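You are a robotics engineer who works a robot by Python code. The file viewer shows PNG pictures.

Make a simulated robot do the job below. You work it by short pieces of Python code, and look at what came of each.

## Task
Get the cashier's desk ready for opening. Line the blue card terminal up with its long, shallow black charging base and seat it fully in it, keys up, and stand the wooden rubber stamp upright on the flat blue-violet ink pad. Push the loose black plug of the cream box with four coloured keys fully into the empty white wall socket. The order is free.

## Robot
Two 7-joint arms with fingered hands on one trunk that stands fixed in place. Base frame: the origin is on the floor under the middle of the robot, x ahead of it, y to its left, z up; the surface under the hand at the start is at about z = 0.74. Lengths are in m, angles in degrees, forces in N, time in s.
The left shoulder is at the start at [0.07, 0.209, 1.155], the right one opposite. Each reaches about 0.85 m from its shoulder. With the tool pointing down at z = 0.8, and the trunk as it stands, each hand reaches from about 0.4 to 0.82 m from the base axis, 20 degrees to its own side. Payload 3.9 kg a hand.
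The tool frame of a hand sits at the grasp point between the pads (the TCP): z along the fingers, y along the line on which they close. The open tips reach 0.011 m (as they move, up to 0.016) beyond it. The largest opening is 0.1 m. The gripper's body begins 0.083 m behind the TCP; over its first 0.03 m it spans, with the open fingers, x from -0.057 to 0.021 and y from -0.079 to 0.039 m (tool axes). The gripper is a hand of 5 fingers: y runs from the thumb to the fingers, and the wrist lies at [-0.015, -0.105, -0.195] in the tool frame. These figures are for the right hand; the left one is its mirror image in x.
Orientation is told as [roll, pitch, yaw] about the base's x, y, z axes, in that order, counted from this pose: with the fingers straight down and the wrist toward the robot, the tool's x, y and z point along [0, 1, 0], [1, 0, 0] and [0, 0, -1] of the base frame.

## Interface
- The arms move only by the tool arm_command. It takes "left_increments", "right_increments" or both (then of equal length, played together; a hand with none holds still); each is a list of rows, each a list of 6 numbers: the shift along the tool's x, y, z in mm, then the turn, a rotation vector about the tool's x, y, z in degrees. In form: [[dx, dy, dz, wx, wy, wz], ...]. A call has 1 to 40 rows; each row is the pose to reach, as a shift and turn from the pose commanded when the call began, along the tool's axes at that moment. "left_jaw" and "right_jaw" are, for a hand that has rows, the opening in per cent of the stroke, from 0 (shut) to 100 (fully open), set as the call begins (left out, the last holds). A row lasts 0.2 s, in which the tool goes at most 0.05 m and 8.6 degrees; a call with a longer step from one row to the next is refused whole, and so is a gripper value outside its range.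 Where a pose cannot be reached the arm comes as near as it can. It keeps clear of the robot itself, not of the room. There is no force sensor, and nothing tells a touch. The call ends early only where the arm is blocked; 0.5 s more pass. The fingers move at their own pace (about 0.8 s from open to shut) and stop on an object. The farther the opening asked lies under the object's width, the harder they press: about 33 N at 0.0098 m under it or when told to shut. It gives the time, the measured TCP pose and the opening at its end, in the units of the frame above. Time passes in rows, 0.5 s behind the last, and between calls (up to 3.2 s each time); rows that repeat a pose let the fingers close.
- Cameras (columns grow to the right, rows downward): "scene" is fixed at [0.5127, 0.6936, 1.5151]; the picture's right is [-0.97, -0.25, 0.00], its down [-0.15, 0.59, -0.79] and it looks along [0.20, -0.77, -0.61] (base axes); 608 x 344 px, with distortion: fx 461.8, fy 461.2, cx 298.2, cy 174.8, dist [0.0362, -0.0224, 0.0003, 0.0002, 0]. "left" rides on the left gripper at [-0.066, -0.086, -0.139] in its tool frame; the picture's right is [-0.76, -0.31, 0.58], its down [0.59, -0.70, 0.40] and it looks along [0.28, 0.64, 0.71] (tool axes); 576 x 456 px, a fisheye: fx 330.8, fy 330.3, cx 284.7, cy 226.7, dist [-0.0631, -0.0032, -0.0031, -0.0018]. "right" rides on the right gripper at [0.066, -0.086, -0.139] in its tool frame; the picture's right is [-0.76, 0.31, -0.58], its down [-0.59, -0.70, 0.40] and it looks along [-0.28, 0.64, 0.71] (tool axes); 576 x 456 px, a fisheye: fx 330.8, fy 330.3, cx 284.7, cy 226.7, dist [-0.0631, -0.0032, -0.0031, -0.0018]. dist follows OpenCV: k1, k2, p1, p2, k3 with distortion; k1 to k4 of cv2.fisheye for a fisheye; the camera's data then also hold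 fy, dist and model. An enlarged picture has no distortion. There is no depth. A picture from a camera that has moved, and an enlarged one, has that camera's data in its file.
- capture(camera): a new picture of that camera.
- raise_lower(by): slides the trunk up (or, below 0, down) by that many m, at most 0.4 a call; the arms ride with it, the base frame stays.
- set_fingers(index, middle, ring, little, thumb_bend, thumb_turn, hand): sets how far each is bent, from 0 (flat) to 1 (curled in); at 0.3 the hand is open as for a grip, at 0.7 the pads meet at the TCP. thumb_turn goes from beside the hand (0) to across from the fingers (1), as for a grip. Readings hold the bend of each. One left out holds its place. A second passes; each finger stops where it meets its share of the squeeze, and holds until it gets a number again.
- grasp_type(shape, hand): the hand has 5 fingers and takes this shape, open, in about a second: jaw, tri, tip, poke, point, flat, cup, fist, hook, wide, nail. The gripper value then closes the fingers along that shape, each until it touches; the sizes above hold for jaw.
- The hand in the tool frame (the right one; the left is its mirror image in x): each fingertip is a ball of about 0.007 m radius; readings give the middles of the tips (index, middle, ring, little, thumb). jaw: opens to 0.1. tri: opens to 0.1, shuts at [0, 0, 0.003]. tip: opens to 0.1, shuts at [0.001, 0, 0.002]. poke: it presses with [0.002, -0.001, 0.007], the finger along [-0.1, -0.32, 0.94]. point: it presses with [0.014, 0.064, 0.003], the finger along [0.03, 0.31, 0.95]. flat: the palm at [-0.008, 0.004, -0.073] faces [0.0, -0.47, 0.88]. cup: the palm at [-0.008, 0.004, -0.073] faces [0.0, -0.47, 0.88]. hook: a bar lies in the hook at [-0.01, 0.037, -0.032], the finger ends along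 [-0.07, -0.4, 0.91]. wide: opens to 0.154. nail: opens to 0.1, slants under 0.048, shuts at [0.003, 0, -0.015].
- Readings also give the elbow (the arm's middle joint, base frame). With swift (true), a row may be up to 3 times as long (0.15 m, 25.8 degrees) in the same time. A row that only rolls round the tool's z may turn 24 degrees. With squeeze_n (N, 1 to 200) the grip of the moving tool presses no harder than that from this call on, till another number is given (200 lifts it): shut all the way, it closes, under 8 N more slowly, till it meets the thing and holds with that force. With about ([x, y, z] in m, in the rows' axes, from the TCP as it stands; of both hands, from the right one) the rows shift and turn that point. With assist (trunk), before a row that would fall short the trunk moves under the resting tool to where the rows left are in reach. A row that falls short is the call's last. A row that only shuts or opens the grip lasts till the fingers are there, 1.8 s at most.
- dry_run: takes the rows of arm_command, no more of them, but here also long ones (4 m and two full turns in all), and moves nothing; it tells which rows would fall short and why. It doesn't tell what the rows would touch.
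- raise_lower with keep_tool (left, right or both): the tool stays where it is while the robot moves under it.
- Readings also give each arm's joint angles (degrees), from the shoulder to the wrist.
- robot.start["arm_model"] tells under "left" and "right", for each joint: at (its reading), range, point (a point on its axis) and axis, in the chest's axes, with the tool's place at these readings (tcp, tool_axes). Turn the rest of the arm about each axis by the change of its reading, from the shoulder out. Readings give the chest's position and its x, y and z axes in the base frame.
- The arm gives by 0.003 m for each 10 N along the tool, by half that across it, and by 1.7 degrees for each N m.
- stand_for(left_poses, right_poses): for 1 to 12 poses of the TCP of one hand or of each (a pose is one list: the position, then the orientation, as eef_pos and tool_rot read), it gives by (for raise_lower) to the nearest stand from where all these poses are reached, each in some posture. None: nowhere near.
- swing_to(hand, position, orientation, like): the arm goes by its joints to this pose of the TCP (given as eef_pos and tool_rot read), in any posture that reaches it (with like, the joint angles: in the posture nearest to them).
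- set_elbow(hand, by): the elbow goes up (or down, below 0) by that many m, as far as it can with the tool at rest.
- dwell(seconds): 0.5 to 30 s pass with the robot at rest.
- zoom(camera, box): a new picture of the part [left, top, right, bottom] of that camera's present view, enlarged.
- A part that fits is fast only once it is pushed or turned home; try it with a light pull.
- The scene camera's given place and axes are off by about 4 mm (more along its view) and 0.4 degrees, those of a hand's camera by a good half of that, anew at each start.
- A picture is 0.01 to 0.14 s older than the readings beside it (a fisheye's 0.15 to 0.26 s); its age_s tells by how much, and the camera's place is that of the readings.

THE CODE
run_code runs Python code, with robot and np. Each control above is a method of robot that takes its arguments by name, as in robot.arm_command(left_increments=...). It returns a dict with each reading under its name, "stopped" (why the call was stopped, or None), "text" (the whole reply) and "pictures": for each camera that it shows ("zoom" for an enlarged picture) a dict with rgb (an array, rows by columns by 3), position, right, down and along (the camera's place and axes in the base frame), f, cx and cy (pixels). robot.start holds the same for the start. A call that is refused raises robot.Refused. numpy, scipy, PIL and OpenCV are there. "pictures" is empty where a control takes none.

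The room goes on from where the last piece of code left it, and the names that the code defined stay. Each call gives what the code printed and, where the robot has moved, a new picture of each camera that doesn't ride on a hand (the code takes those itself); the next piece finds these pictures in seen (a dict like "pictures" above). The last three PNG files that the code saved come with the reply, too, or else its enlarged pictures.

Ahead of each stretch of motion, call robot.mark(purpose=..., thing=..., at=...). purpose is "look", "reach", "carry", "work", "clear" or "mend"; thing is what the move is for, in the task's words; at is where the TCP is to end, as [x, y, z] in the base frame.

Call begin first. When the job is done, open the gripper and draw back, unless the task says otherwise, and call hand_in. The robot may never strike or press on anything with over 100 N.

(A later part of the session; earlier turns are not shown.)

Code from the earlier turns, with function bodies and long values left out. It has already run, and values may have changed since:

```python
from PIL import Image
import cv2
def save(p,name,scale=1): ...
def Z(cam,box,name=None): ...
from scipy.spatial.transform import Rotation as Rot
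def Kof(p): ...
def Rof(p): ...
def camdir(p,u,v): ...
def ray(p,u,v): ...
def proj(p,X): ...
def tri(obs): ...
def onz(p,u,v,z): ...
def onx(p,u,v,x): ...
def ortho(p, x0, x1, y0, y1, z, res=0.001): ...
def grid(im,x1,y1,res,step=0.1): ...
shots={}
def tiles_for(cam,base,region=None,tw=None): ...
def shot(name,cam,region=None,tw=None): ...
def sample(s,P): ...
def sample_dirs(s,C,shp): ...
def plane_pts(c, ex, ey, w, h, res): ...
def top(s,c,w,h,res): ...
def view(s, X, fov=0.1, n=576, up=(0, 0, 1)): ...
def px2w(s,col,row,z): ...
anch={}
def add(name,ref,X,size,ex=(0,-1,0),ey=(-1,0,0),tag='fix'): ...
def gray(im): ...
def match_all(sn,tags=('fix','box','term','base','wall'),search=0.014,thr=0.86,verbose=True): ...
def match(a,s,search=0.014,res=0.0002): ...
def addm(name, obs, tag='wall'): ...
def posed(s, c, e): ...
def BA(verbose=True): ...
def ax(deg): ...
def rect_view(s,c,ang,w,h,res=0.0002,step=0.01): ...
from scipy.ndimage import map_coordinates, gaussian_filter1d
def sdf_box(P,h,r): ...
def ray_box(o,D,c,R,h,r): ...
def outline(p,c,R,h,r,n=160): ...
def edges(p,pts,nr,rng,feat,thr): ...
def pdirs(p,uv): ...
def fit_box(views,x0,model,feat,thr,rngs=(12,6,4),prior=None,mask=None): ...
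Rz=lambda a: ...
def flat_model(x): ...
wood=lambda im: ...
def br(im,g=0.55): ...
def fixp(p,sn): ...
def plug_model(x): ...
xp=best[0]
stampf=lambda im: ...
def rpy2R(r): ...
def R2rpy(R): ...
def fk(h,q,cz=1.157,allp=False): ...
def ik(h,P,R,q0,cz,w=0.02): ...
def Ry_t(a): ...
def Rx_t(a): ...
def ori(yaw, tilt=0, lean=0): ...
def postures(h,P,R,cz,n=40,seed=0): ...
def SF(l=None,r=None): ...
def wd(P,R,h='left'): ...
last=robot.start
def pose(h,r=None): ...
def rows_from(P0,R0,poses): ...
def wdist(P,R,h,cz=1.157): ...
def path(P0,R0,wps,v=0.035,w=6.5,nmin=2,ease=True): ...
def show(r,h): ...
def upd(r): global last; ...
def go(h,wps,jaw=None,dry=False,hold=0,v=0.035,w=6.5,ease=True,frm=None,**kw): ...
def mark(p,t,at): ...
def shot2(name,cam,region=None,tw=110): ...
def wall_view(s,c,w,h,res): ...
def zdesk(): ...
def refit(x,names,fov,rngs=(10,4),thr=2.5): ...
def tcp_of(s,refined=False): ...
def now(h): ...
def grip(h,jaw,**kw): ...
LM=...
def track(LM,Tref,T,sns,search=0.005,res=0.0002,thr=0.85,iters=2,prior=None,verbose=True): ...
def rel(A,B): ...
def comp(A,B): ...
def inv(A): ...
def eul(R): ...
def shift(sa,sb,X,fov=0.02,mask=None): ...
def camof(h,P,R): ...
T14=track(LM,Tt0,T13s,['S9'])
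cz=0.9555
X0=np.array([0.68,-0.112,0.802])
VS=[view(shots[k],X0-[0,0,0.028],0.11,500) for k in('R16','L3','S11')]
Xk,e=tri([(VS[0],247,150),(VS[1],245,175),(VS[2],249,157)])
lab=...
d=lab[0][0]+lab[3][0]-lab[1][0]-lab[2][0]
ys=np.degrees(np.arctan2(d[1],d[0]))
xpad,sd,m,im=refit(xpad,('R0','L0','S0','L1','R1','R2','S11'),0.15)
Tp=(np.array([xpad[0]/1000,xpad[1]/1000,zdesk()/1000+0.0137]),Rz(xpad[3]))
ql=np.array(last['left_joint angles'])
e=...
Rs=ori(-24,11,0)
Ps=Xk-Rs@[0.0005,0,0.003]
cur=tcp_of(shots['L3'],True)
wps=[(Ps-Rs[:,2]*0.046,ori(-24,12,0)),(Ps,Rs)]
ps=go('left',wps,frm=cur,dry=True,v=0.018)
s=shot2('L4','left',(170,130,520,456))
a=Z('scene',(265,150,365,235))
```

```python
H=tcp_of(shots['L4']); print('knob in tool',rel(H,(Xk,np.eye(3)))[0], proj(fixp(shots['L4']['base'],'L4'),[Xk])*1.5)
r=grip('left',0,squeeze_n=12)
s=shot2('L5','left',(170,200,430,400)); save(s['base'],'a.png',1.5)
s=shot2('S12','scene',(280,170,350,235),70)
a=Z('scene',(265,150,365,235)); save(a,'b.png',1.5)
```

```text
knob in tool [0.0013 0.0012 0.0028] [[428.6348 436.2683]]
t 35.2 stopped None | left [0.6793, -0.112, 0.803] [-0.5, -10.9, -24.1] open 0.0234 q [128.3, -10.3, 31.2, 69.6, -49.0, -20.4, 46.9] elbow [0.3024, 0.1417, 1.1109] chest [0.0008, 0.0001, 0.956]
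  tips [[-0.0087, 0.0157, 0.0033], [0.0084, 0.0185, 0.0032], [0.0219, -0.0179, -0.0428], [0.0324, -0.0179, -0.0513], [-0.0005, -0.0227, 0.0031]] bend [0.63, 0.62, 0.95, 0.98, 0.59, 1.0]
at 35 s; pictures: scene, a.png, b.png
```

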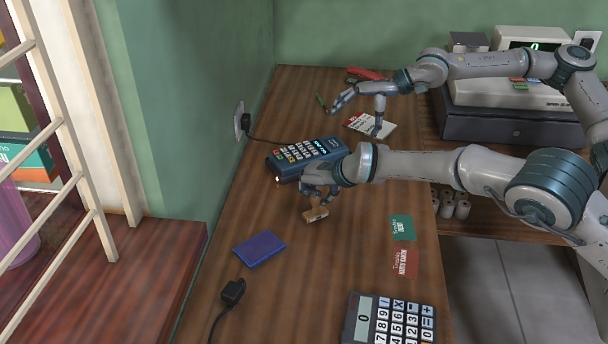

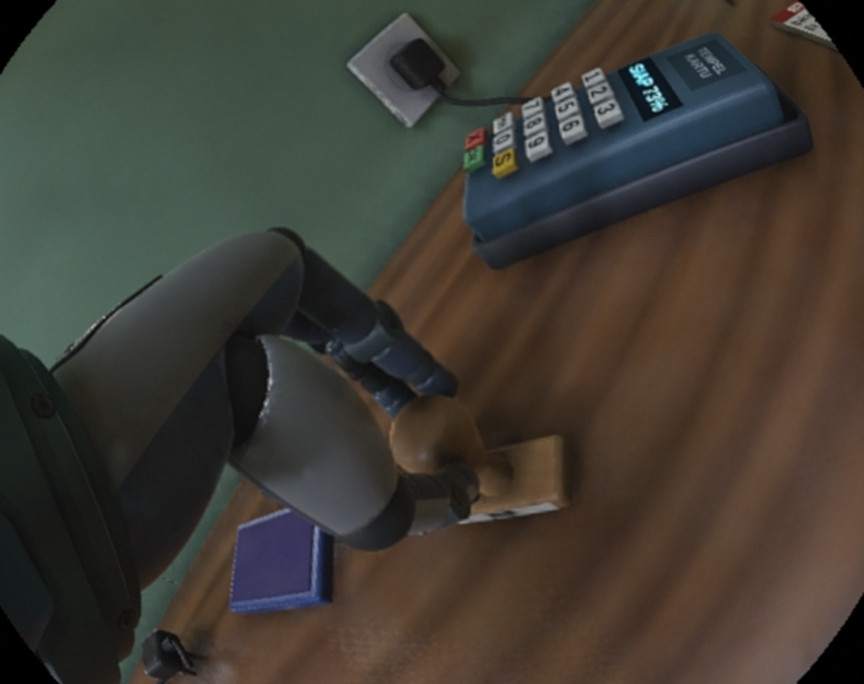

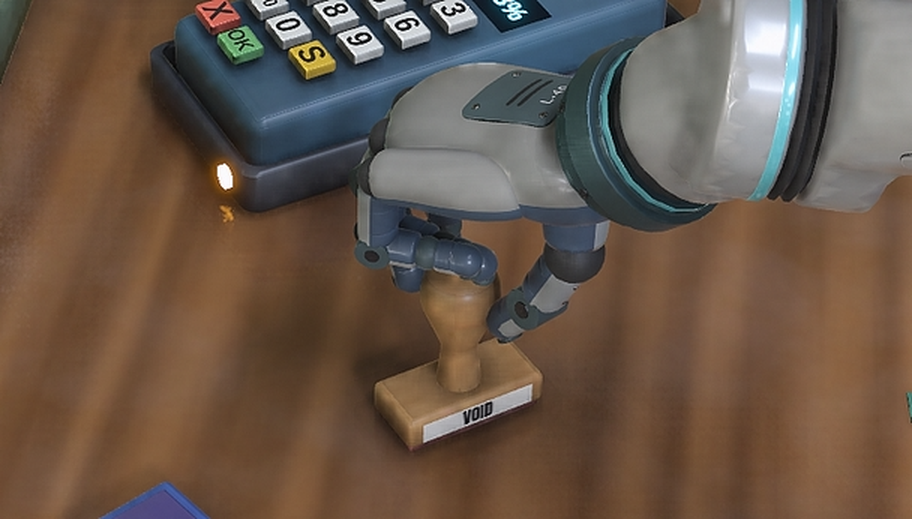

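```python
H5=now('left'); zd=zdesk()/1000
Ts0=(np.array([Xk[0],Xk[1],zd]),Rz(ys)); Gs=rel(H5,Ts0)
Tsg=(Tp[0].copy(),Rz(xpad[3])); Hs=comp(Tsg,inv(Gs)); print(Hs[0],R2rpy(Hs[1]))
mid=Rot.from_rotvec(0.5*Rot.from_matrix(H5[1].T@Hs[1]).as_rotvec()).as_matrix()
wps=[(H5[0]+[0.002,0.003,0.02],H5[1]),((H5[0]+Hs[0])/2+[0,0,0.042],H5[1]@mid),(Hs[0]+[0,0,0.014],Hs[1])]
mark('carry','wooden rubber stamp',Hs[0])
ps=go('left',wps,frm=H5,dry=True,v=0.025)
r=go('left',wps,frm=H5,v=0.025)
s=shot2('L6','left'); save(s['base'],'a.png',1.5)
s=shot2('S13','scene',(215,195,305,280),90)
s=shot2('R17','right',(0,40,150,260))
a=Z('scene',(205,185,325,280)); save(a,'b.png',1.5)
```

```text
[0.7754 0.0259 0.8181] [ -0.6001 -10.8212 -13.031 ]
9 rows: every row is in reach
left fingertips at the last pose, as now bent (base frame): [[0.79, 0.013, 0.833], [0.796, 0.03, 0.833], [0.756, 0.054, 0.872], [0.758, 0.064, 0.881], [0.756, 0.03, 0.827]]
t 37.4 stopped None | left [0.7771, 0.0239, 0.8331] [-0.2, -11.2, -13.2] open 0.0203 q [118.0, 1.4, 33.5, 50.6, -41.5, -32.7, 33.3] elbow [0.3353, 0.1986, 1.0697] chest [0.0008, 0.0002, 0.956]
  tips [[-0.0089, 0.0152, 0.004], [0.0075, 0.017, 0.0043], [0.0222, -0.0183, -0.0542], [0.0321, -0.017, -0.0624], [-0.0005, -0.0227, 0.0031]] bend [0.63, 0.62, 1.0, 1.0, 0.59, 1.0]
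  rows 9 err mm [ 1.7 -2.   1. ] deg [ 0.3  -0.46 -0.09]
   ["left joints allow a turn about the tool's z of: [40.0, -50.0]"]
at 37 s; pictures: scene, a.png, b.png
```

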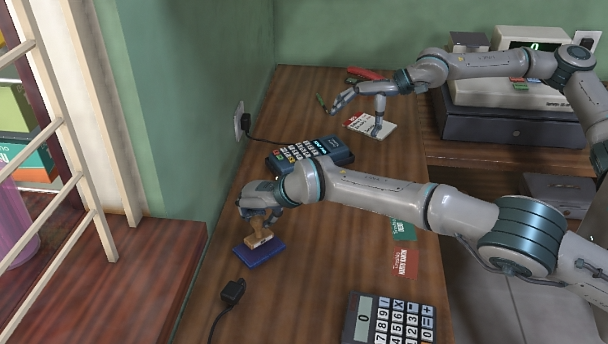

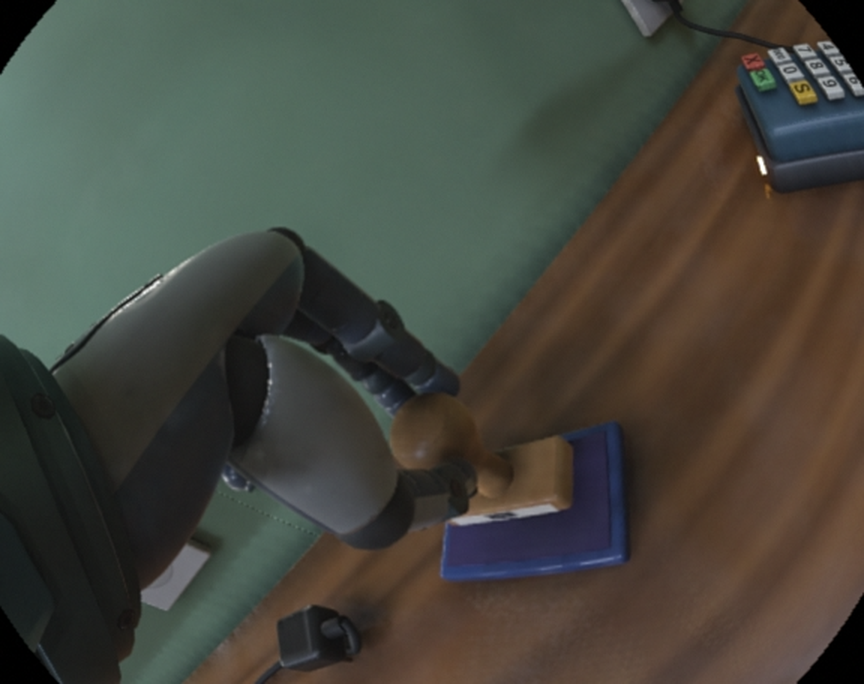

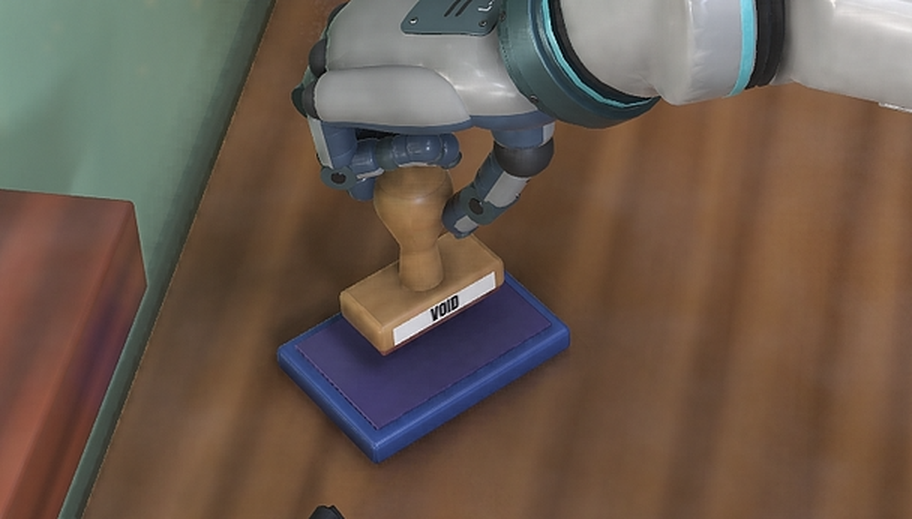

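```python
H6=now('left'); print((H6[0]-Hs[0])*1000)
ps=[(Hs[0]+[0,0,dz],Hs[1]) for dz in(0.008,0.003,0.0,-0.0012)]
r=upd(robot.arm_command(left_increments=rows_from(*H6,ps))); show(r,'left'); print((pose('left')[0]-Hs[0])*1000)
a=Z('scene',(215,195,305,280)); save(a,'a.png',1.5)
mark('clear','wooden rubber stamp',Hs[0])
r=grip('left',60)
s=shot2('L7','left'); save(s['base'],'c.png',1.5)
a=Z('scene',(215,195,305,280)); save(a,'b.png',1.5)
```

```text
[ 0.5771 -1.8937 15.4165]
t 38.4 stopped None | left [0.7759, 0.0262, 0.8191] [-0.4, -10.8, -13.1] open 0.0203 q [116.7, 2.2, 34.5, 51.2, -44.3, -32.0, 34.5] elbow [0.3376, 0.2031, 1.0608] chest [-0.0014, -0.0, 0.9549]
  tips [[-0.0089, 0.0152, 0.004], [0.0075, 0.017, 0.0043], [0.0222, -0.0183, -0.0542], [0.0321, -0.017, -0.0624], [-0.0005, -0.0227, 0.0031]] bend [0.63, 0.62, 1.0, 1.0, 0.59, 1.0]
[0.5425 0.2625 1.0004]
t 39.9 stopped None | left [0.7754, 0.0265, 0.8182] [-0.4, -10.7, -13.2] open 0.061 q [116.6, 2.2, 34.4, 51.2, -44.3, -31.9, 34.5] elbow [0.3376, 0.2031, 1.0608] chest [-0.0012, -0.0, 0.9549]
  tips [[-0.0091, 0.0366, 0.0041], [0.0092, 0.0367, 0.003], [0.0242, -0.0168, -0.0419], [0.0331, -0.016, -0.0494], [0.0004, -0.038, 0.0025]] bend [0.46, 0.46, 0.94, 0.96, 0.45, 1.0]
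at 40 s; pictures: scene, a.png, c.png, b.png
```

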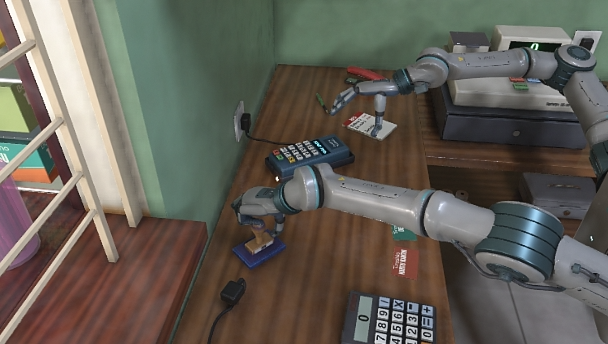

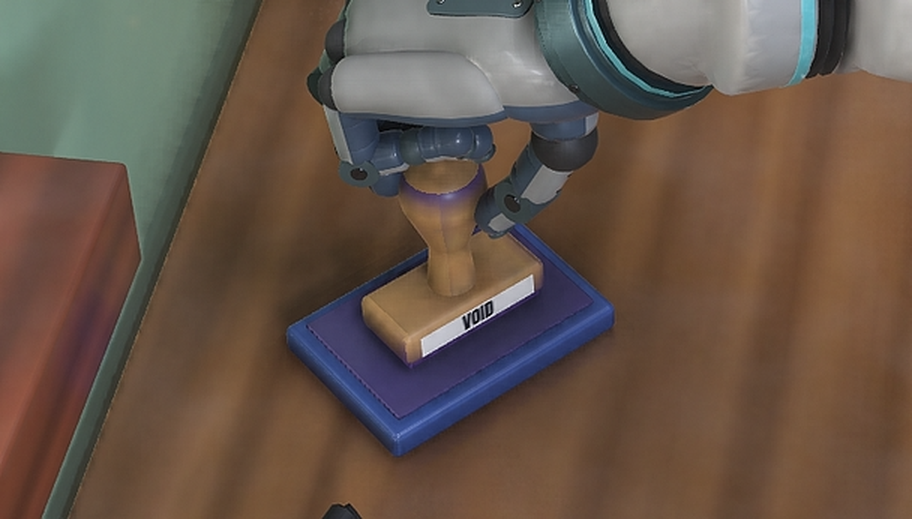

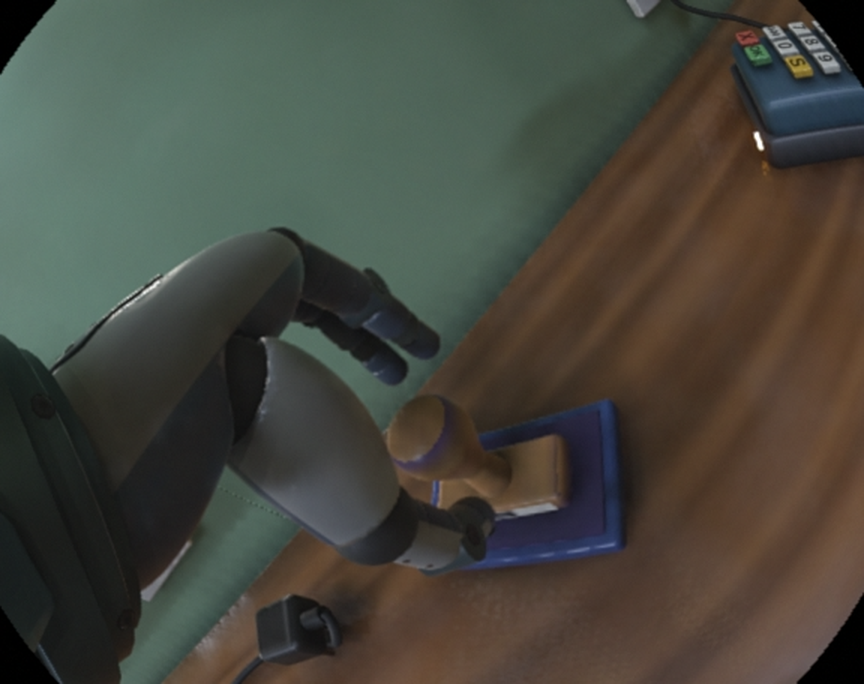

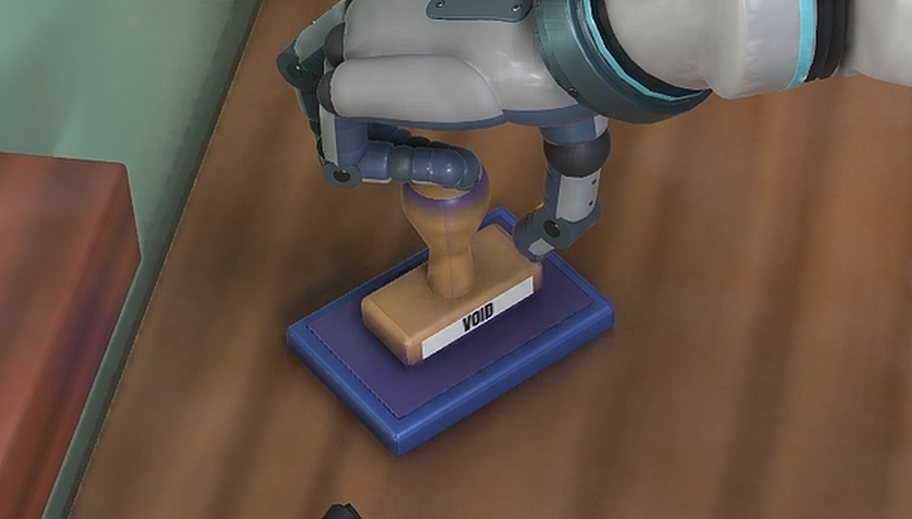

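```python
for k in('L4','L6','L7'): match_all(k,tags=('term2','pad','wall'),search=0.005,thr=0.88)
for k in('L0','L3','R0','R1','R2','R14','S0','S11','R3'): match_all(k,tags=('pad',),search=0.004,thr=0.9)
BA()
Xp=np.array([0.7825,0.174,0.772])
names=('R0','L0','S0','L1','R1','R2','L6','L7')
VP=[view(shots[k],Xp,0.085,380) for k in names]
x0=xp.copy(); x0[:3]=Xp*1000
xp2,sd,m,im=fit_box(VP,x0,plug_model,wood,1.5,rngs=(16,8,4,4),prior=lambda x:np.array([(x[9]-5)/1.0]))
print(xp2,sd,m); Image.fromarray(np.vstack([im[:,:1520],im[:,1520:]])).save('a.png')
```

```text
L4 n11 0.89 (0.6,-0.8)
L6 p3 0.92 (-1.4,1.4); n0 0.97 (-1.8,2.3); n1 0.97 (-1.7,2.4); n2 0.96 (-1.9,2.0); n6 0.95 (-2.0,2.0); n8 0.97 (-2.1,1.8); n10 0.95 (-2.2,2.0); n13 0.97 (-2.4,2.0)
L7 p3 0.92 (1.1,1.1); n0 0.96 (1.4,-2.1); n1 0.96 (1.5,-2.4); n2 0.95 (1.6,-2.1); n6 0.95 (1.7,-2.2); n8 0.97 (1.9,-2.0); n10 0.96 (1.8,-2.2); n13 0.98 (1.8,-2.0)
L0 p1 0.94 (0.6,1.4); p2 0.90 (0.6,1.4); p3 0.92 (0.8,1.3)
L3 
R0 p3 0.91 (0.3,1.3)
R1 p3 0.91 (0.4,1.0)
R2 p1 0.93 (0.8,0.3); p3 0.94 (0.5,0.2)
R14 
S0 
S11 
R3 p3 0.91 (0.2,-0.8)
scene [-0.35  2.27 -1.28 -0.25 -0.25 -0.26] sd [1.41 1.39 1.27 0.06 0.07 0.08]
left [ 3.47 -1.35 -4.16 -0.07 -0.06  0.07] sd [0.88 0.87 0.74 0.07 0.07 0.06]
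right [-1.83 -2.29 -3.91 -0.17  0.24  0.09] sd [0.79 0.82 0.74 0.06 0.06 0.07]
rms mm 0.128 cost 58.1 worst [('R0', 'sillB', np.float64(0.77)), ('S9', 'c+', np.float64(0.62)), ('S9', 'c00', np.float64(0.57)), ('R0', 'sillT', np.float64(0.52)), ('S0', 'sillB', np.float64(0.5)), ('L0', 'sillB', np.float64(0.41))]
  S0 [-0.  0.  0. -0. -0.  0.] 22
  L0 [-0.07  0.21 -0.47 -0.04  0.03 -0.02] 30
  R0 [-0.5  -0.39  0.48  0.13  0.01  0.01] 23
  L1 [ 0.04 -0.03  0.28  0.01 -0.05  0.04] 27
  R1 [ 0.4   0.18 -0.18  0.01  0.01 -0.03] 15
  R2 [ 0.83 -0.39 -0.13 -0.01  0.01 -0.04] 12
  R3 [-0.74  0.2  -0.38 -0.07 -0.03  0.07] 2
  R13 [-0.06  0.01 -0.02 -0.   -0.01  0.05] 8
  R14 [-0.09  0.33  0.23 -0.08  0.01 -0.05] 10
  S9 [ 0.  0. -0. -0.  0. -0.] 18
  L3 [ 0.16 -0.29  0.01  0.01  0.02 -0.03] 11
  S11 [-0. -0.  0.  0. -0. -0.] 13
  R16 [ 0.08 -0.03 -0.08  0.01  0.01  0.  ] 4
  L4 [-0.2   0.27  0.23 -0.04 -0.03  0.  ] 1
  L6 [ 0.36 -0.78 -0.82  0.12  0.08  0.  ] 8
  L7 [-0.15  0.56  0.7  -0.08 -0.05  0.01] 8
[ 781.9002  173.4491  772.3218 -102.1319   -1.7429   -2.962    38.5123   35.1261   23.6057    5.8635] [0.0364 0.0312 0.0436 0.1806 0.2734 0.2939 0.124  0.1342 0.1666 0.1982] 0.2754649986210474
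at 40 s; pictures: a.png
```

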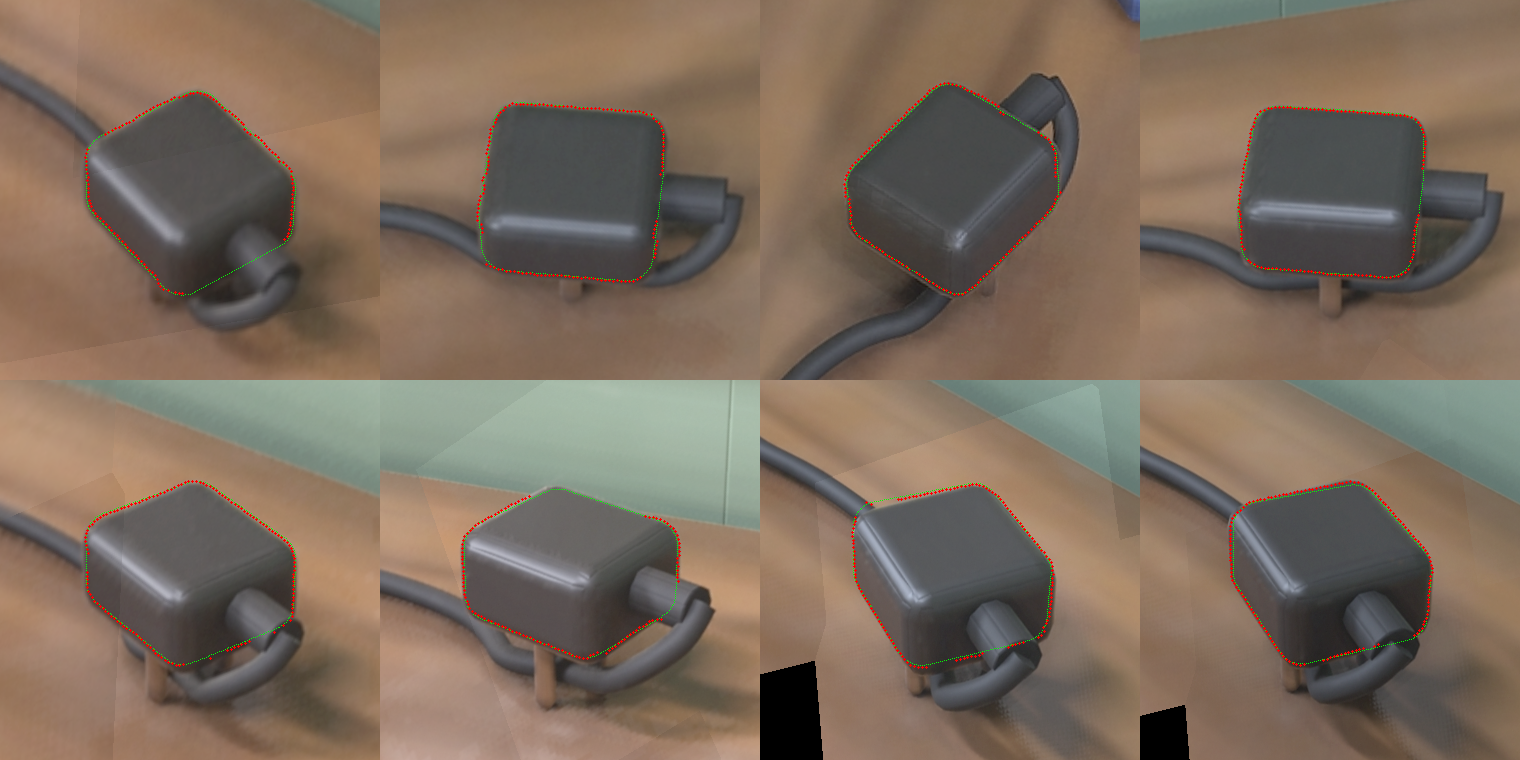

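```python
import inspect
for n in('sillB','sillT','h1','h2','bd','b<','b>'): print(n,anch[n]['X'],list(anch[n]['obs']))
# wall heading from the wall/desk joint in two top views
def wall_line(sn,ys):
    out=[]
    for y in ys:
        xs=np.arange(0.80,0.96,0.0002); P=np.c_[xs,np.full(len(xs),y),np.full(len(xs),zdesk()/1000)][None].repeat(5,0); P[:,:,1]+=np.arange(-2,3)[:,None]*0.002
        im=sample(shots[sn],P).astype(float).mean(0); g=gaussian_filter1d(im[:,1]-im[:,0],4,order=1); out.append(xs[np.argmax(g)])
    p=np.polyfit(ys,out,1); return np.degrees(np.arctan(-p[0])).round(2),p[1].round(4),np.std(np.polyval(p,ys)-out).round(4)
print(wall_line('L0',np.linspace(-0.2,0.45,14)),wall_line('R0',np.linspace(-0.22,0.4,14)),wall_line('L1',np.linspace(-0.2,0.4,14)))
Xc=np.array([0.64,0.37,0.76]); V=[view(shots[k],Xc,0.26,600) for k in('L0','R0','L1')]
Image.fromarray(np.hstack([br(v['rgb'],0.8) for v in V[:2]])).save('a.png')
```

```text
sillB [0.8177 0.1684 0.9117] ['R0', 'L0', 'S0']
sillT [0.817  0.1686 0.9507] ['R0', 'L0', 'S0']
h1 [0.8635 0.2743 0.8413] ['L1', 'R0', 'R14']
h2 [0.8673 0.2563 0.8403] ['L1']
bd [0.6559 0.3412 0.7738] ['L0', 'L1', 'R0', 'R2']
b< [0.6021 0.3802 0.782 ] ['L0', 'L1', 'R0']
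b> [0.6107 0.3084 0.782 ] ['L0', 'L1', 'R2']
(np.float64(7.49), np.float64(0.8962), np.float64(0.0001)) (np.float64(7.47), np.float64(0.8964), np.float64(0.0001)) (np.float64(7.56), np.float64(0.8965), np.float64(0.0003))
at 40 s; pictures: a.png
```

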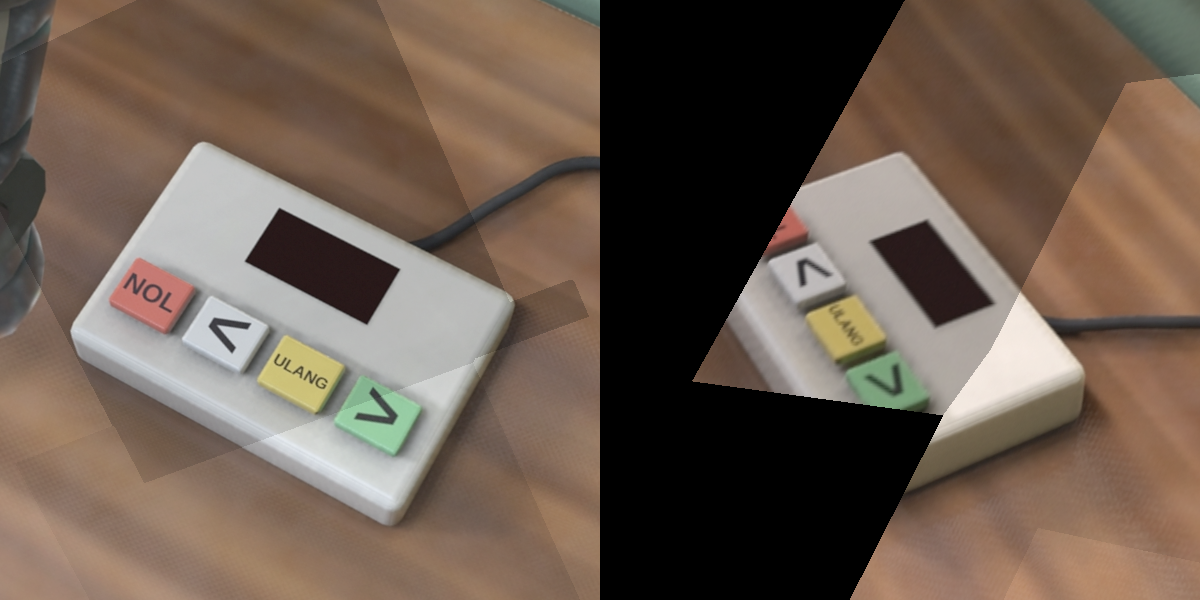

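```python
WA=np.radians(7.5); wn=np.array([np.cos(WA),np.sin(WA),0]); wr=np.array([np.sin(WA),-np.cos(WA),0]); up=np.array([0,0,1.])
anch['h2']['X']=anch['h1']['X']+wr*0.019
for n in('h1','h2'): anch[n]['ex']=wr
for k in('R0','R14','L6'): match_all(k,tags=('wall',),search=0.005,thr=0.85)
BA(False); print(anch['h1']['X'],anch['h2']['X'],list(anch['h2']['obs']))
sock=(anch['h1']['X']+anch['h2']['X'])/2; print('plate off wall',(np.array([0.8964,0,0])-sock)@wn,'sill front',(sock-anch['sillB']['X'])@wn)
# rough sphere model of the left hand (tool frame), fingers at half-opening a
def hand_spheres(a):
    S=[(-0.009,a+0.007,0.004,0.007),(0.009,a+0.007,0.004,0.007),(0,-a-0.007,0.003,0.007),
       (-0.009,a+0.016,-0.035,0.010),(0.009,a+0.02,-0.04,0.010),(0,-a-0.022,-0.02,0.010),
       (0.027,0.03,-0.035,0.010),(0.041,0.022,-0.042,0.009),(0.043,0.02,-0.058,0.009),(0.033,-0.016,-0.05,0.008)]
    for x in(-0.009,0.009,0.028,0.045): S+=[(x,0.026,-0.082,0.012),(x,0.005,-0.108,0.012),(x,-0.03,-0.125,0.012)]
    S+=[(0.015,-0.07,-0.148,0.038),(0.015,-0.105,-0.195,0.058),(-0.071,-0.097,-0.151,0.014)]
    return np.array(S)
Rw=np.array([wn,-wr,up]).T; sB=anch['sillB']['X']
OBS={'sill':(sB+Rw@[0.15,0.4,0.0195],np.array([0.15,0.4,0.0195])),'wall':(np.array([0.8964,0,1.0])+wn*0.1,np.array([0.1,1,0.5])),
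     'box':(np.array([0.630,0.364,0.757]),np.array([0.057,0.077,0.017])),'keys':(np.array([0.604,0.362,0.778]),np.array([0.014,0.072,0.004])),'desk':(np.array([0.6,0,0.7]),np.array([0.4,1,0.0403]))}
def clear(P,R,a=0.0175,stamp=True):
    S=hand_spheres(a); W=S[:,:3]@R.T+P; o={}
    for n,(c,h) in OBS.items(): d=sdf_box((W-c)@Rw,h,0)-S[:,3]; o[n]=(int(d.min()*1000),int(d.argmin()))
    if stamp: d=np.linalg.norm(W-[0.777,0.027,0.816],axis=1)-S[:,3]-0.016; o['stamp']=(int(d.min()*1000),int(d.argmin()))
    return o
Tplug=(xp2[:3]/1000,Rz(xp2[3]))
Rg=ori(xp2[3]+90,5,-13.5)
Pg=Tplug[0]+Tplug[1]@[0.002,0,0.001]-Rg@[0.0003,0,0.0035]
Gp=rel((Pg,Rg),Tplug)
Rfin=np.array([-up,np.cross(-wn,-up),-wn]).T
Tfin=(sock-wn*0.012,Rfin); Hf=comp(Tfin,inv(Gp))
print(Pg,R2rpy(Rg),wdist(Pg,Rg,'left',cz),clear(Pg,Rg,0.028))
print(Hf[0],R2rpy(Hf[1]),wdist(*Hf,'left',cz),clear(*Hf))
cur=tcp_of(shots['L7'],True)
Phov=Pg-Rg[:,2]*0.028-wn*0.002
wps=[(cur[0]+[-0.006,0.04,0.004],ori(-13,10,-2)),(Phov+[-0.006,-0.012,0.008],ori(xp2[3]+90,6,-12)),(Phov,Rg)]
ps=go('left',wps,frm=cur,dry=True,v=0.03)
q=np.array(last['left_joint angles'])
for P,R in ps+[(Pg,Rg)]:
    q,e=ik('left',P,R,q,cz); print(P,wdist(P,R,'left',cz).round(3),q.round(0),clear(P,R,0.03))
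```

```text
R0 h2 0.86 (0.2,0.5); h1 0.98 (0.2,-0.0)
R14 h2 0.86 (0.1,0.3); h1 0.99 (-0.1,-0.1)
L6 
[0.8636 0.2744 0.8411] [0.8661 0.2554 0.8409] ['L1', 'R0', 'R14']
plate off wall -0.0033251627585424645 sill front 0.059428020897851236
[0.7813 0.1721 0.7768] [-13.5     -5.     -12.1319] 0.6076470748019723 {'sill': (30, 17), 'wall': (33, 4), 'box': (104, 5), 'keys': (123, 23), 'desk': (23, 2), 'stamp': (115, 0)}
[0.8485 0.2631 0.8396] [ 76.5   0.  -87.5] 0.6096073765661268 {'sill': (8, 8), 'wall': (1, 2), 'box': (17, 24), 'keys': (51, 24), 'desk': (51, 24), 'stamp': (178, 4)}
7 rows: every row is in reach
left fingertips at the last pose, as now bent (base frame): [[0.812, 0.162, 0.804], [0.816, 0.179, 0.8], [0.767, 0.216, 0.836], [0.769, 0.226, 0.842], [0.741, 0.186, 0.797]]
[0.7723 0.042  0.8206] 0.584 [118.   5.  34.  54. -45. -31.  33.] {'sill': (75, 19), 'wall': (65, 4), 'box': (233, 9), 'keys': (233, 23), 'desk': (63, 2), 'stamp': (7, 0)}
[0.7694 0.0676 0.8224] 0.579 [119.   9.  36.  57. -44. -31.  30.] {'sill': (50, 19), 'wall': (63, 4), 'box': (209, 9), 'keys': (216, 23), 'desk': (65, 2), 'stamp': (13, 0)}
[0.7696 0.0941 0.8216] 0.579 [118.  14.  39.  57. -42. -33.  25.] {'sill': (25, 19), 'wall': (58, 4), 'box': (185, 9), 'keys': (198, 23), 'desk': (65, 2), 'stamp': (34, 0)}
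[0.7701 0.1211 0.8195] 0.582 [115.  19.  43.  55. -39. -35.  20.] {'sill': (12, 19), 'wall': (53, 4), 'box': (161, 5), 'keys': (178, 5), 'desk': (63, 2), 'stamp': (58, 0)}
[0.7711 0.1469 0.816 ] 0.588 [112.  23.  47.  52. -36. -39.  14.] {'sill': (12, 19), 'wall': (47, 4), 'box': (136, 5), 'keys': (156, 5), 'desk': (61, 2), 'stamp': (83, 0)}
[0.7732 0.1699 0.8106] 0.597 [109.  25.  51.  47. -31. -44.   9.] {'sill': (14, 20), 'wall': (40, 4), 'box': (113, 5), 'keys': (138, 5), 'desk': (56, 2), 'stamp': (106, 0)}
[0.7784 0.1787 0.8039] 0.606 [105.  24.  54.  42. -28. -47.   6.] {'sill': (9, 20), 'wall': (33, 4), 'box': (104, 5), 'keys': (134, 5), 'desk': (50, 2), 'stamp': (116, 0)}
[0.7813 0.1721 0.7768] 0.608 [102.  22.  54.  40. -29. -45.   5.] {'sill': (30, 17), 'wall': (31, 4), 'box': (103, 5), 'keys': (123, 23), 'desk': (23, 2), 'stamp': (115, 0)}
at 40 s; pictures: scene
```

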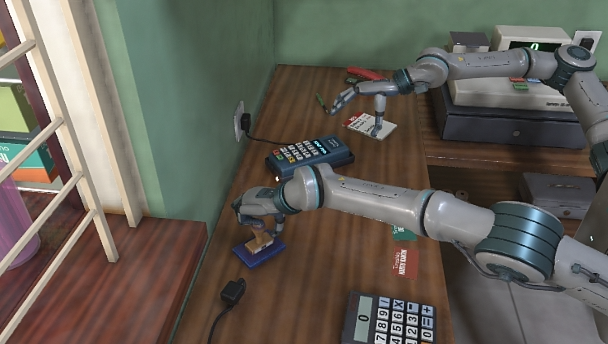

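```python
OBS['wall']=(np.array([0.8964,0,1.0])+wn*0.111,np.array([0.1,1,0.5]))
Phov=Pg+[-0.001,0,0.018]
wps=[(cur[0]+[0.005,0.036,0.0],ori(-13,10,-1.5)),(np.array([0.775,0.135,0.803]),ori(xp2[3]+90,7,-10)),(Phov,Rg)]
ps=go('left',wps,frm=cur,dry=True,v=0.03)
for P,R in ps: print(P,clear(P,R,0.03))
mark('reach','loose black plug',Pg)
r=go('left',wps,frm=cur,v=0.03)
s=shot2('L8','left'); save(s['base'],'a.png',1.5)
s=shot2('S14','scene',(190,200,310,330),100)
s=shot2('R18','right',(0,40,150,260))
a=Z('scene',(170,200,330,330)); save(a,'b.png',2)
```

```text
6 rows: every row is in reach
left fingertips at the last pose, as now bent (base frame): [[0.814, 0.155, 0.794], [0.818, 0.172, 0.791], [0.769, 0.209, 0.827], [0.77, 0.219, 0.832], [0.743, 0.18, 0.788]]
[0.7788 0.0443 0.8184] {'sill': (72, 19), 'wall': (69, 4), 'box': (231, 9), 'keys': (231, 23), 'desk': (61, 2), 'stamp': (13, 0)}
[0.7801 0.0734 0.8178] {'sill': (42, 19), 'wall': (63, 4), 'box': (206, 9), 'keys': (211, 23), 'desk': (61, 2), 'stamp': (24, 0)}
[0.7774 0.1021 0.8118] {'sill': (18, 19), 'wall': (60, 4), 'box': (176, 9), 'keys': (185, 23), 'desk': (56, 2), 'stamp': (44, 0)}
[0.7751 0.1308 0.804 ] {'sill': (21, 19), 'wall': (56, 4), 'box': (146, 9), 'keys': (160, 23), 'desk': (49, 2), 'stamp': (69, 0)}
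[0.7776 0.1593 0.7976] {'sill': (17, 20), 'wall': (48, 4), 'box': (119, 5), 'keys': (144, 22), 'desk': (43, 2), 'stamp': (98, 0)}
[0.7803 0.1721 0.7948] {'sill': (15, 20), 'wall': (43, 4), 'box': (107, 5), 'keys': (138, 5), 'desk': (41, 2), 'stamp': (111, 0)}
t 41.7 stopped None | left [0.7799, 0.1737, 0.7897] [-13.7, -4.6, -11.9] open 0.0607 q [104.0, 22.1, 53.0, 39.7, -26.5, -47.0, 5.5] elbow [0.3422, 0.2967, 1.003] chest [-0.0012, -0.0, 0.9549]
  tips [[-0.0091, 0.0366, 0.0041], [0.0092, 0.0367, 0.003], [0.0241, -0.016, -0.0412], [0.033, -0.0147, -0.0492], [0.0004, -0.038, 0.0025]] bend [0.46, 0.46, 0.93, 0.96, 0.45, 1.0]
  rows 6 err mm [-0.4  1.6 -5.1] deg [-0.11  0.43  0.22]
   ["left joints allow a turn about the tool's z of: [10.0, -60.0]"]
at 42 s; pictures: scene, a.png, b.png
```

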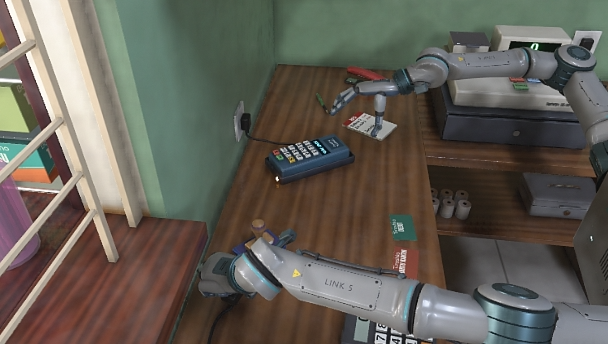

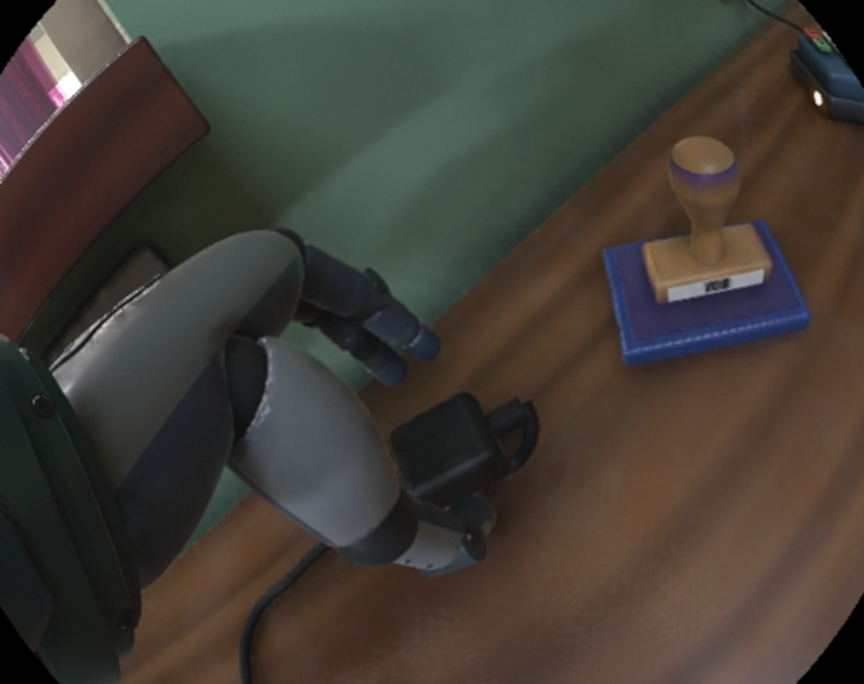

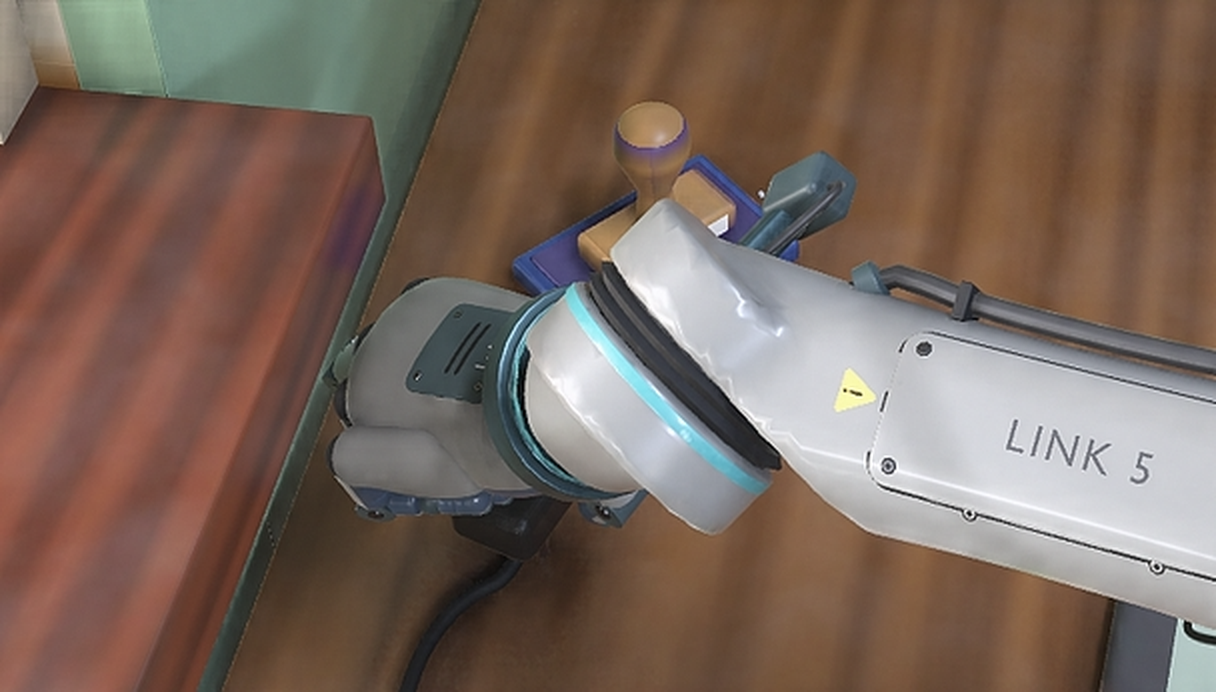

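```python
dims=xp2[6:10].copy()
def fit_plug(sns,T0,feat=wood,thr=1.5,rngs=(14,7,4),pri=(3,3,3,3,3,3),fov=0.08,n=500,mask=None):
    V=[view(shots[k],T0[0],fov,n) for k in sns]
    def model(x): return T0[0]+x[:3]/1000,Rot.from_rotvec(np.radians(x[3:6])).as_matrix()@T0[1],dims[:3]/2000,dims[3]/1000
    x,sd,m,im=fit_box(V,np.zeros(6),model,feat,thr,rngs=rngs,prior=lambda x:x/np.array(pri),mask=mask)
    print('dx',x.round(2),'sd',sd.round(2),'med',round(m,3)); return model(x)[:2],im
T8,im=fit_plug(['L8'],Tplug,n=600); 
v=view(shots['R18'],Tplug[0]+[0,0,0.03],0.2,600); Image.fromarray(np.hstack([im,br(v['rgb'],0.7)])).save('a.png')
H8=tcp_of(shots['L8']); print(H8[0],pose('left')[0],now('left')[0])
print('plug in tool',rel(H8,T8)[0],eul(rel(H8,T8)[1]),'want',Gp[0],eul(Gp[1]))
print('from reading',rel(pose('left'),Tplug)[0])
```

```text
dx [-2.34 -1.69  4.03  3.6   4.84  2.9 ] sd [0.35 0.1  0.6  1.18 1.74 0.64] med 0.104
[0.7805 0.1728 0.7921] [0.7799 0.1737 0.7897] [0.7805 0.1728 0.7921]
plug in tool [ 0.0025 -0.002   0.0155] [177.52 -16.51 170.62] want [ 0.0025 -0.0001  0.004 ] [180.  -13.5 175. ]
from reading [0.0043 0.0006 0.0169]
at 42 s; pictures: a.png
```

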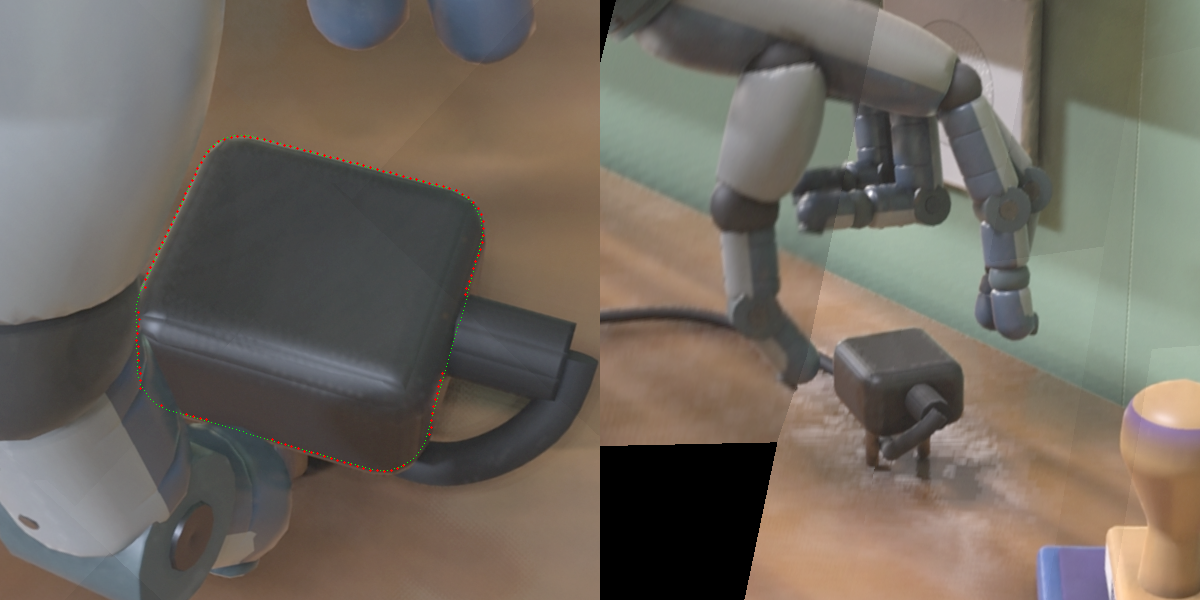

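```python
v=view(shots['R18'],Tplug[0]+[0,0,0.008],0.11,900); im=br(v['rgb'],0.7).copy()
tips=np.array(last['left_fingertips'])
for H,col in((H8,(255,0,0)),(pose('left'),(0,255,255))):
    for t in tips[[0,1,4]]:
        X=H[0]+H[1]@t; uv=proj(v,[X])[0]; rr=0.007*v['f']/((X-v['position'])@v['along'])
        cv2.circle(im,tuple(np.round(uv).astype(int)),int(rr),col,1)
pts,_=outline(v,*Tplug,dims[:3]/2000,dims[3]/1000,n=200)
for q in pts: cv2.circle(im,tuple(np.round(q).astype(int)),1,(0,255,0),-1)
for sy in(-1,1):
    uv=proj(v,[Tplug[0]+Tplug[1]@[0,sy*0.0095,z] for z in(-0.012,-0.0315)]).round().astype(int); cv2.line(im,tuple(uv[0]),tuple(uv[1]),(0,255,0),1)
Image.fromarray(im).save('a.png')
```

```text
at 42 s; pictures: a.png
```

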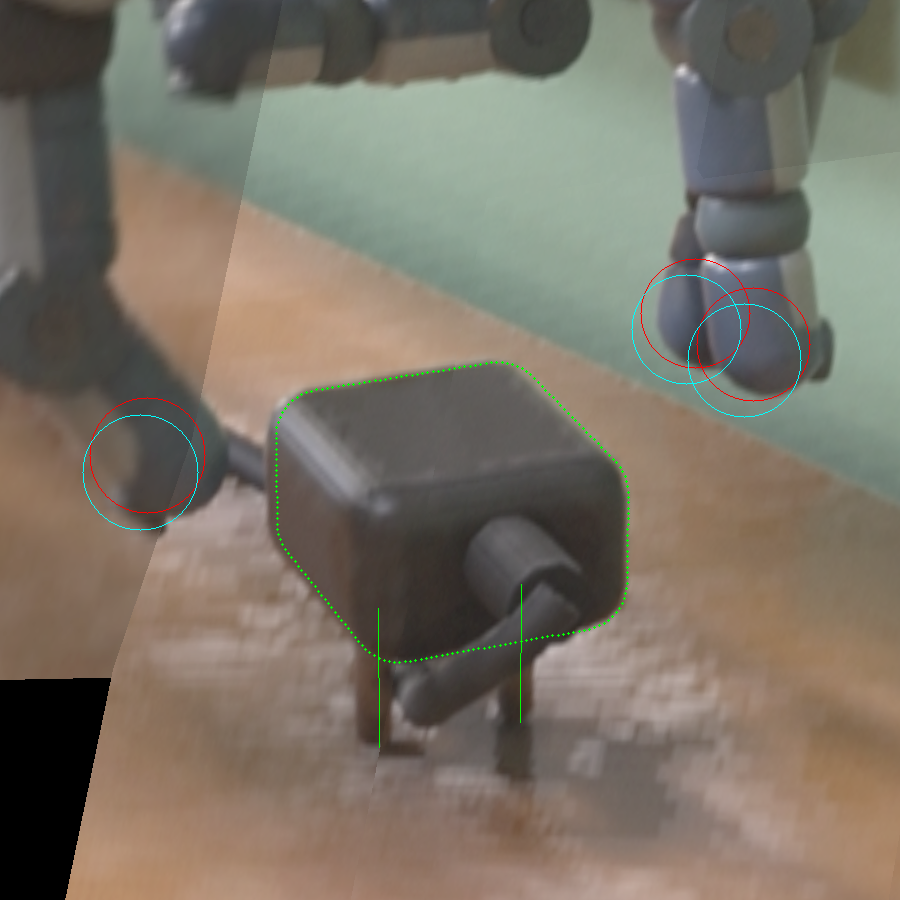

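```python
Ht=(H8[0]+[0.001,0,0.0005],H8[1])
ps=[(Pg+[0,0,dz],Rg) for dz in(0.010,0.004,0.0005)]
r=upd(robot.arm_command(left_increments=rows_from(*Ht,ps),left_jaw=50)); show(r,'left'); print((pose('left')[0]-Pg)*1000,(now('left')[0]-Pg)*1000)
s=shot2('R19','right',(0,100,70,200),80)
def side(sn,H,T,fov=0.11,n=800,c=None):
    v=view(shots[sn],T[0] if c is None else c,fov,n); im=br(v['rgb'],0.7).copy()
    if H is not None:
        for t in np.array(last['left_fingertips'])[[0,1,4]]:
            X=H[0]+H[1]@t; uv=proj(v,[X])[0]; cv2.circle(im,tuple(np.round(uv).astype(int)),int(0.007*v['f']/((X-v['position'])@v['along'])),(255,0,0),1)
    pts,_=outline(v,*T,dims[:3]/2000,dims[3]/1000,n=150)
    for q in pts: cv2.circle(im,tuple(np.round(q).astype(int)),1,(0,255,0),-1)
    for sy in(-1,1):
        uv=proj(v,[T[0]+T[1]@[0,sy*0.0095,z] for z in(-0.012,-0.0315)]).round().astype(int); cv2.line(im,tuple(uv[0]),tuple(uv[1]),(0,255,0),1)
    return im
s=shot2('L9','left',(200,200,400,380))
Image.fromarray(np.hstack([side('R19',now('left'),Tplug,n=700),side('L9',now('left'),Tplug,n=700)])).save('a.png')
```

```text
t 42.8 stopped None | left [0.7799, 0.1716, 0.7756] [-13.5, -5.0, -12.0] open 0.0503 q [103.3, 22.5, 52.3, 41.4, -27.4, -44.0, 4.8] elbow [0.3412, 0.2974, 0.9998] chest [-0.0012, -0.0, 0.9549]
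  tips [[-0.0083, 0.0317, 0.0044], [0.0086, 0.0319, 0.0041], [0.0241, -0.016, -0.0412], [0.033, -0.0147, -0.0492], [0.0006, -0.0317, 0.0033]] bend [0.51, 0.5, 0.94, 0.96, 0.5, 1.0]
[-1.3943 -0.471  -1.1819] [-1.1585 -0.4038  0.6046]
at 43 s; pictures: scene, a.png
```

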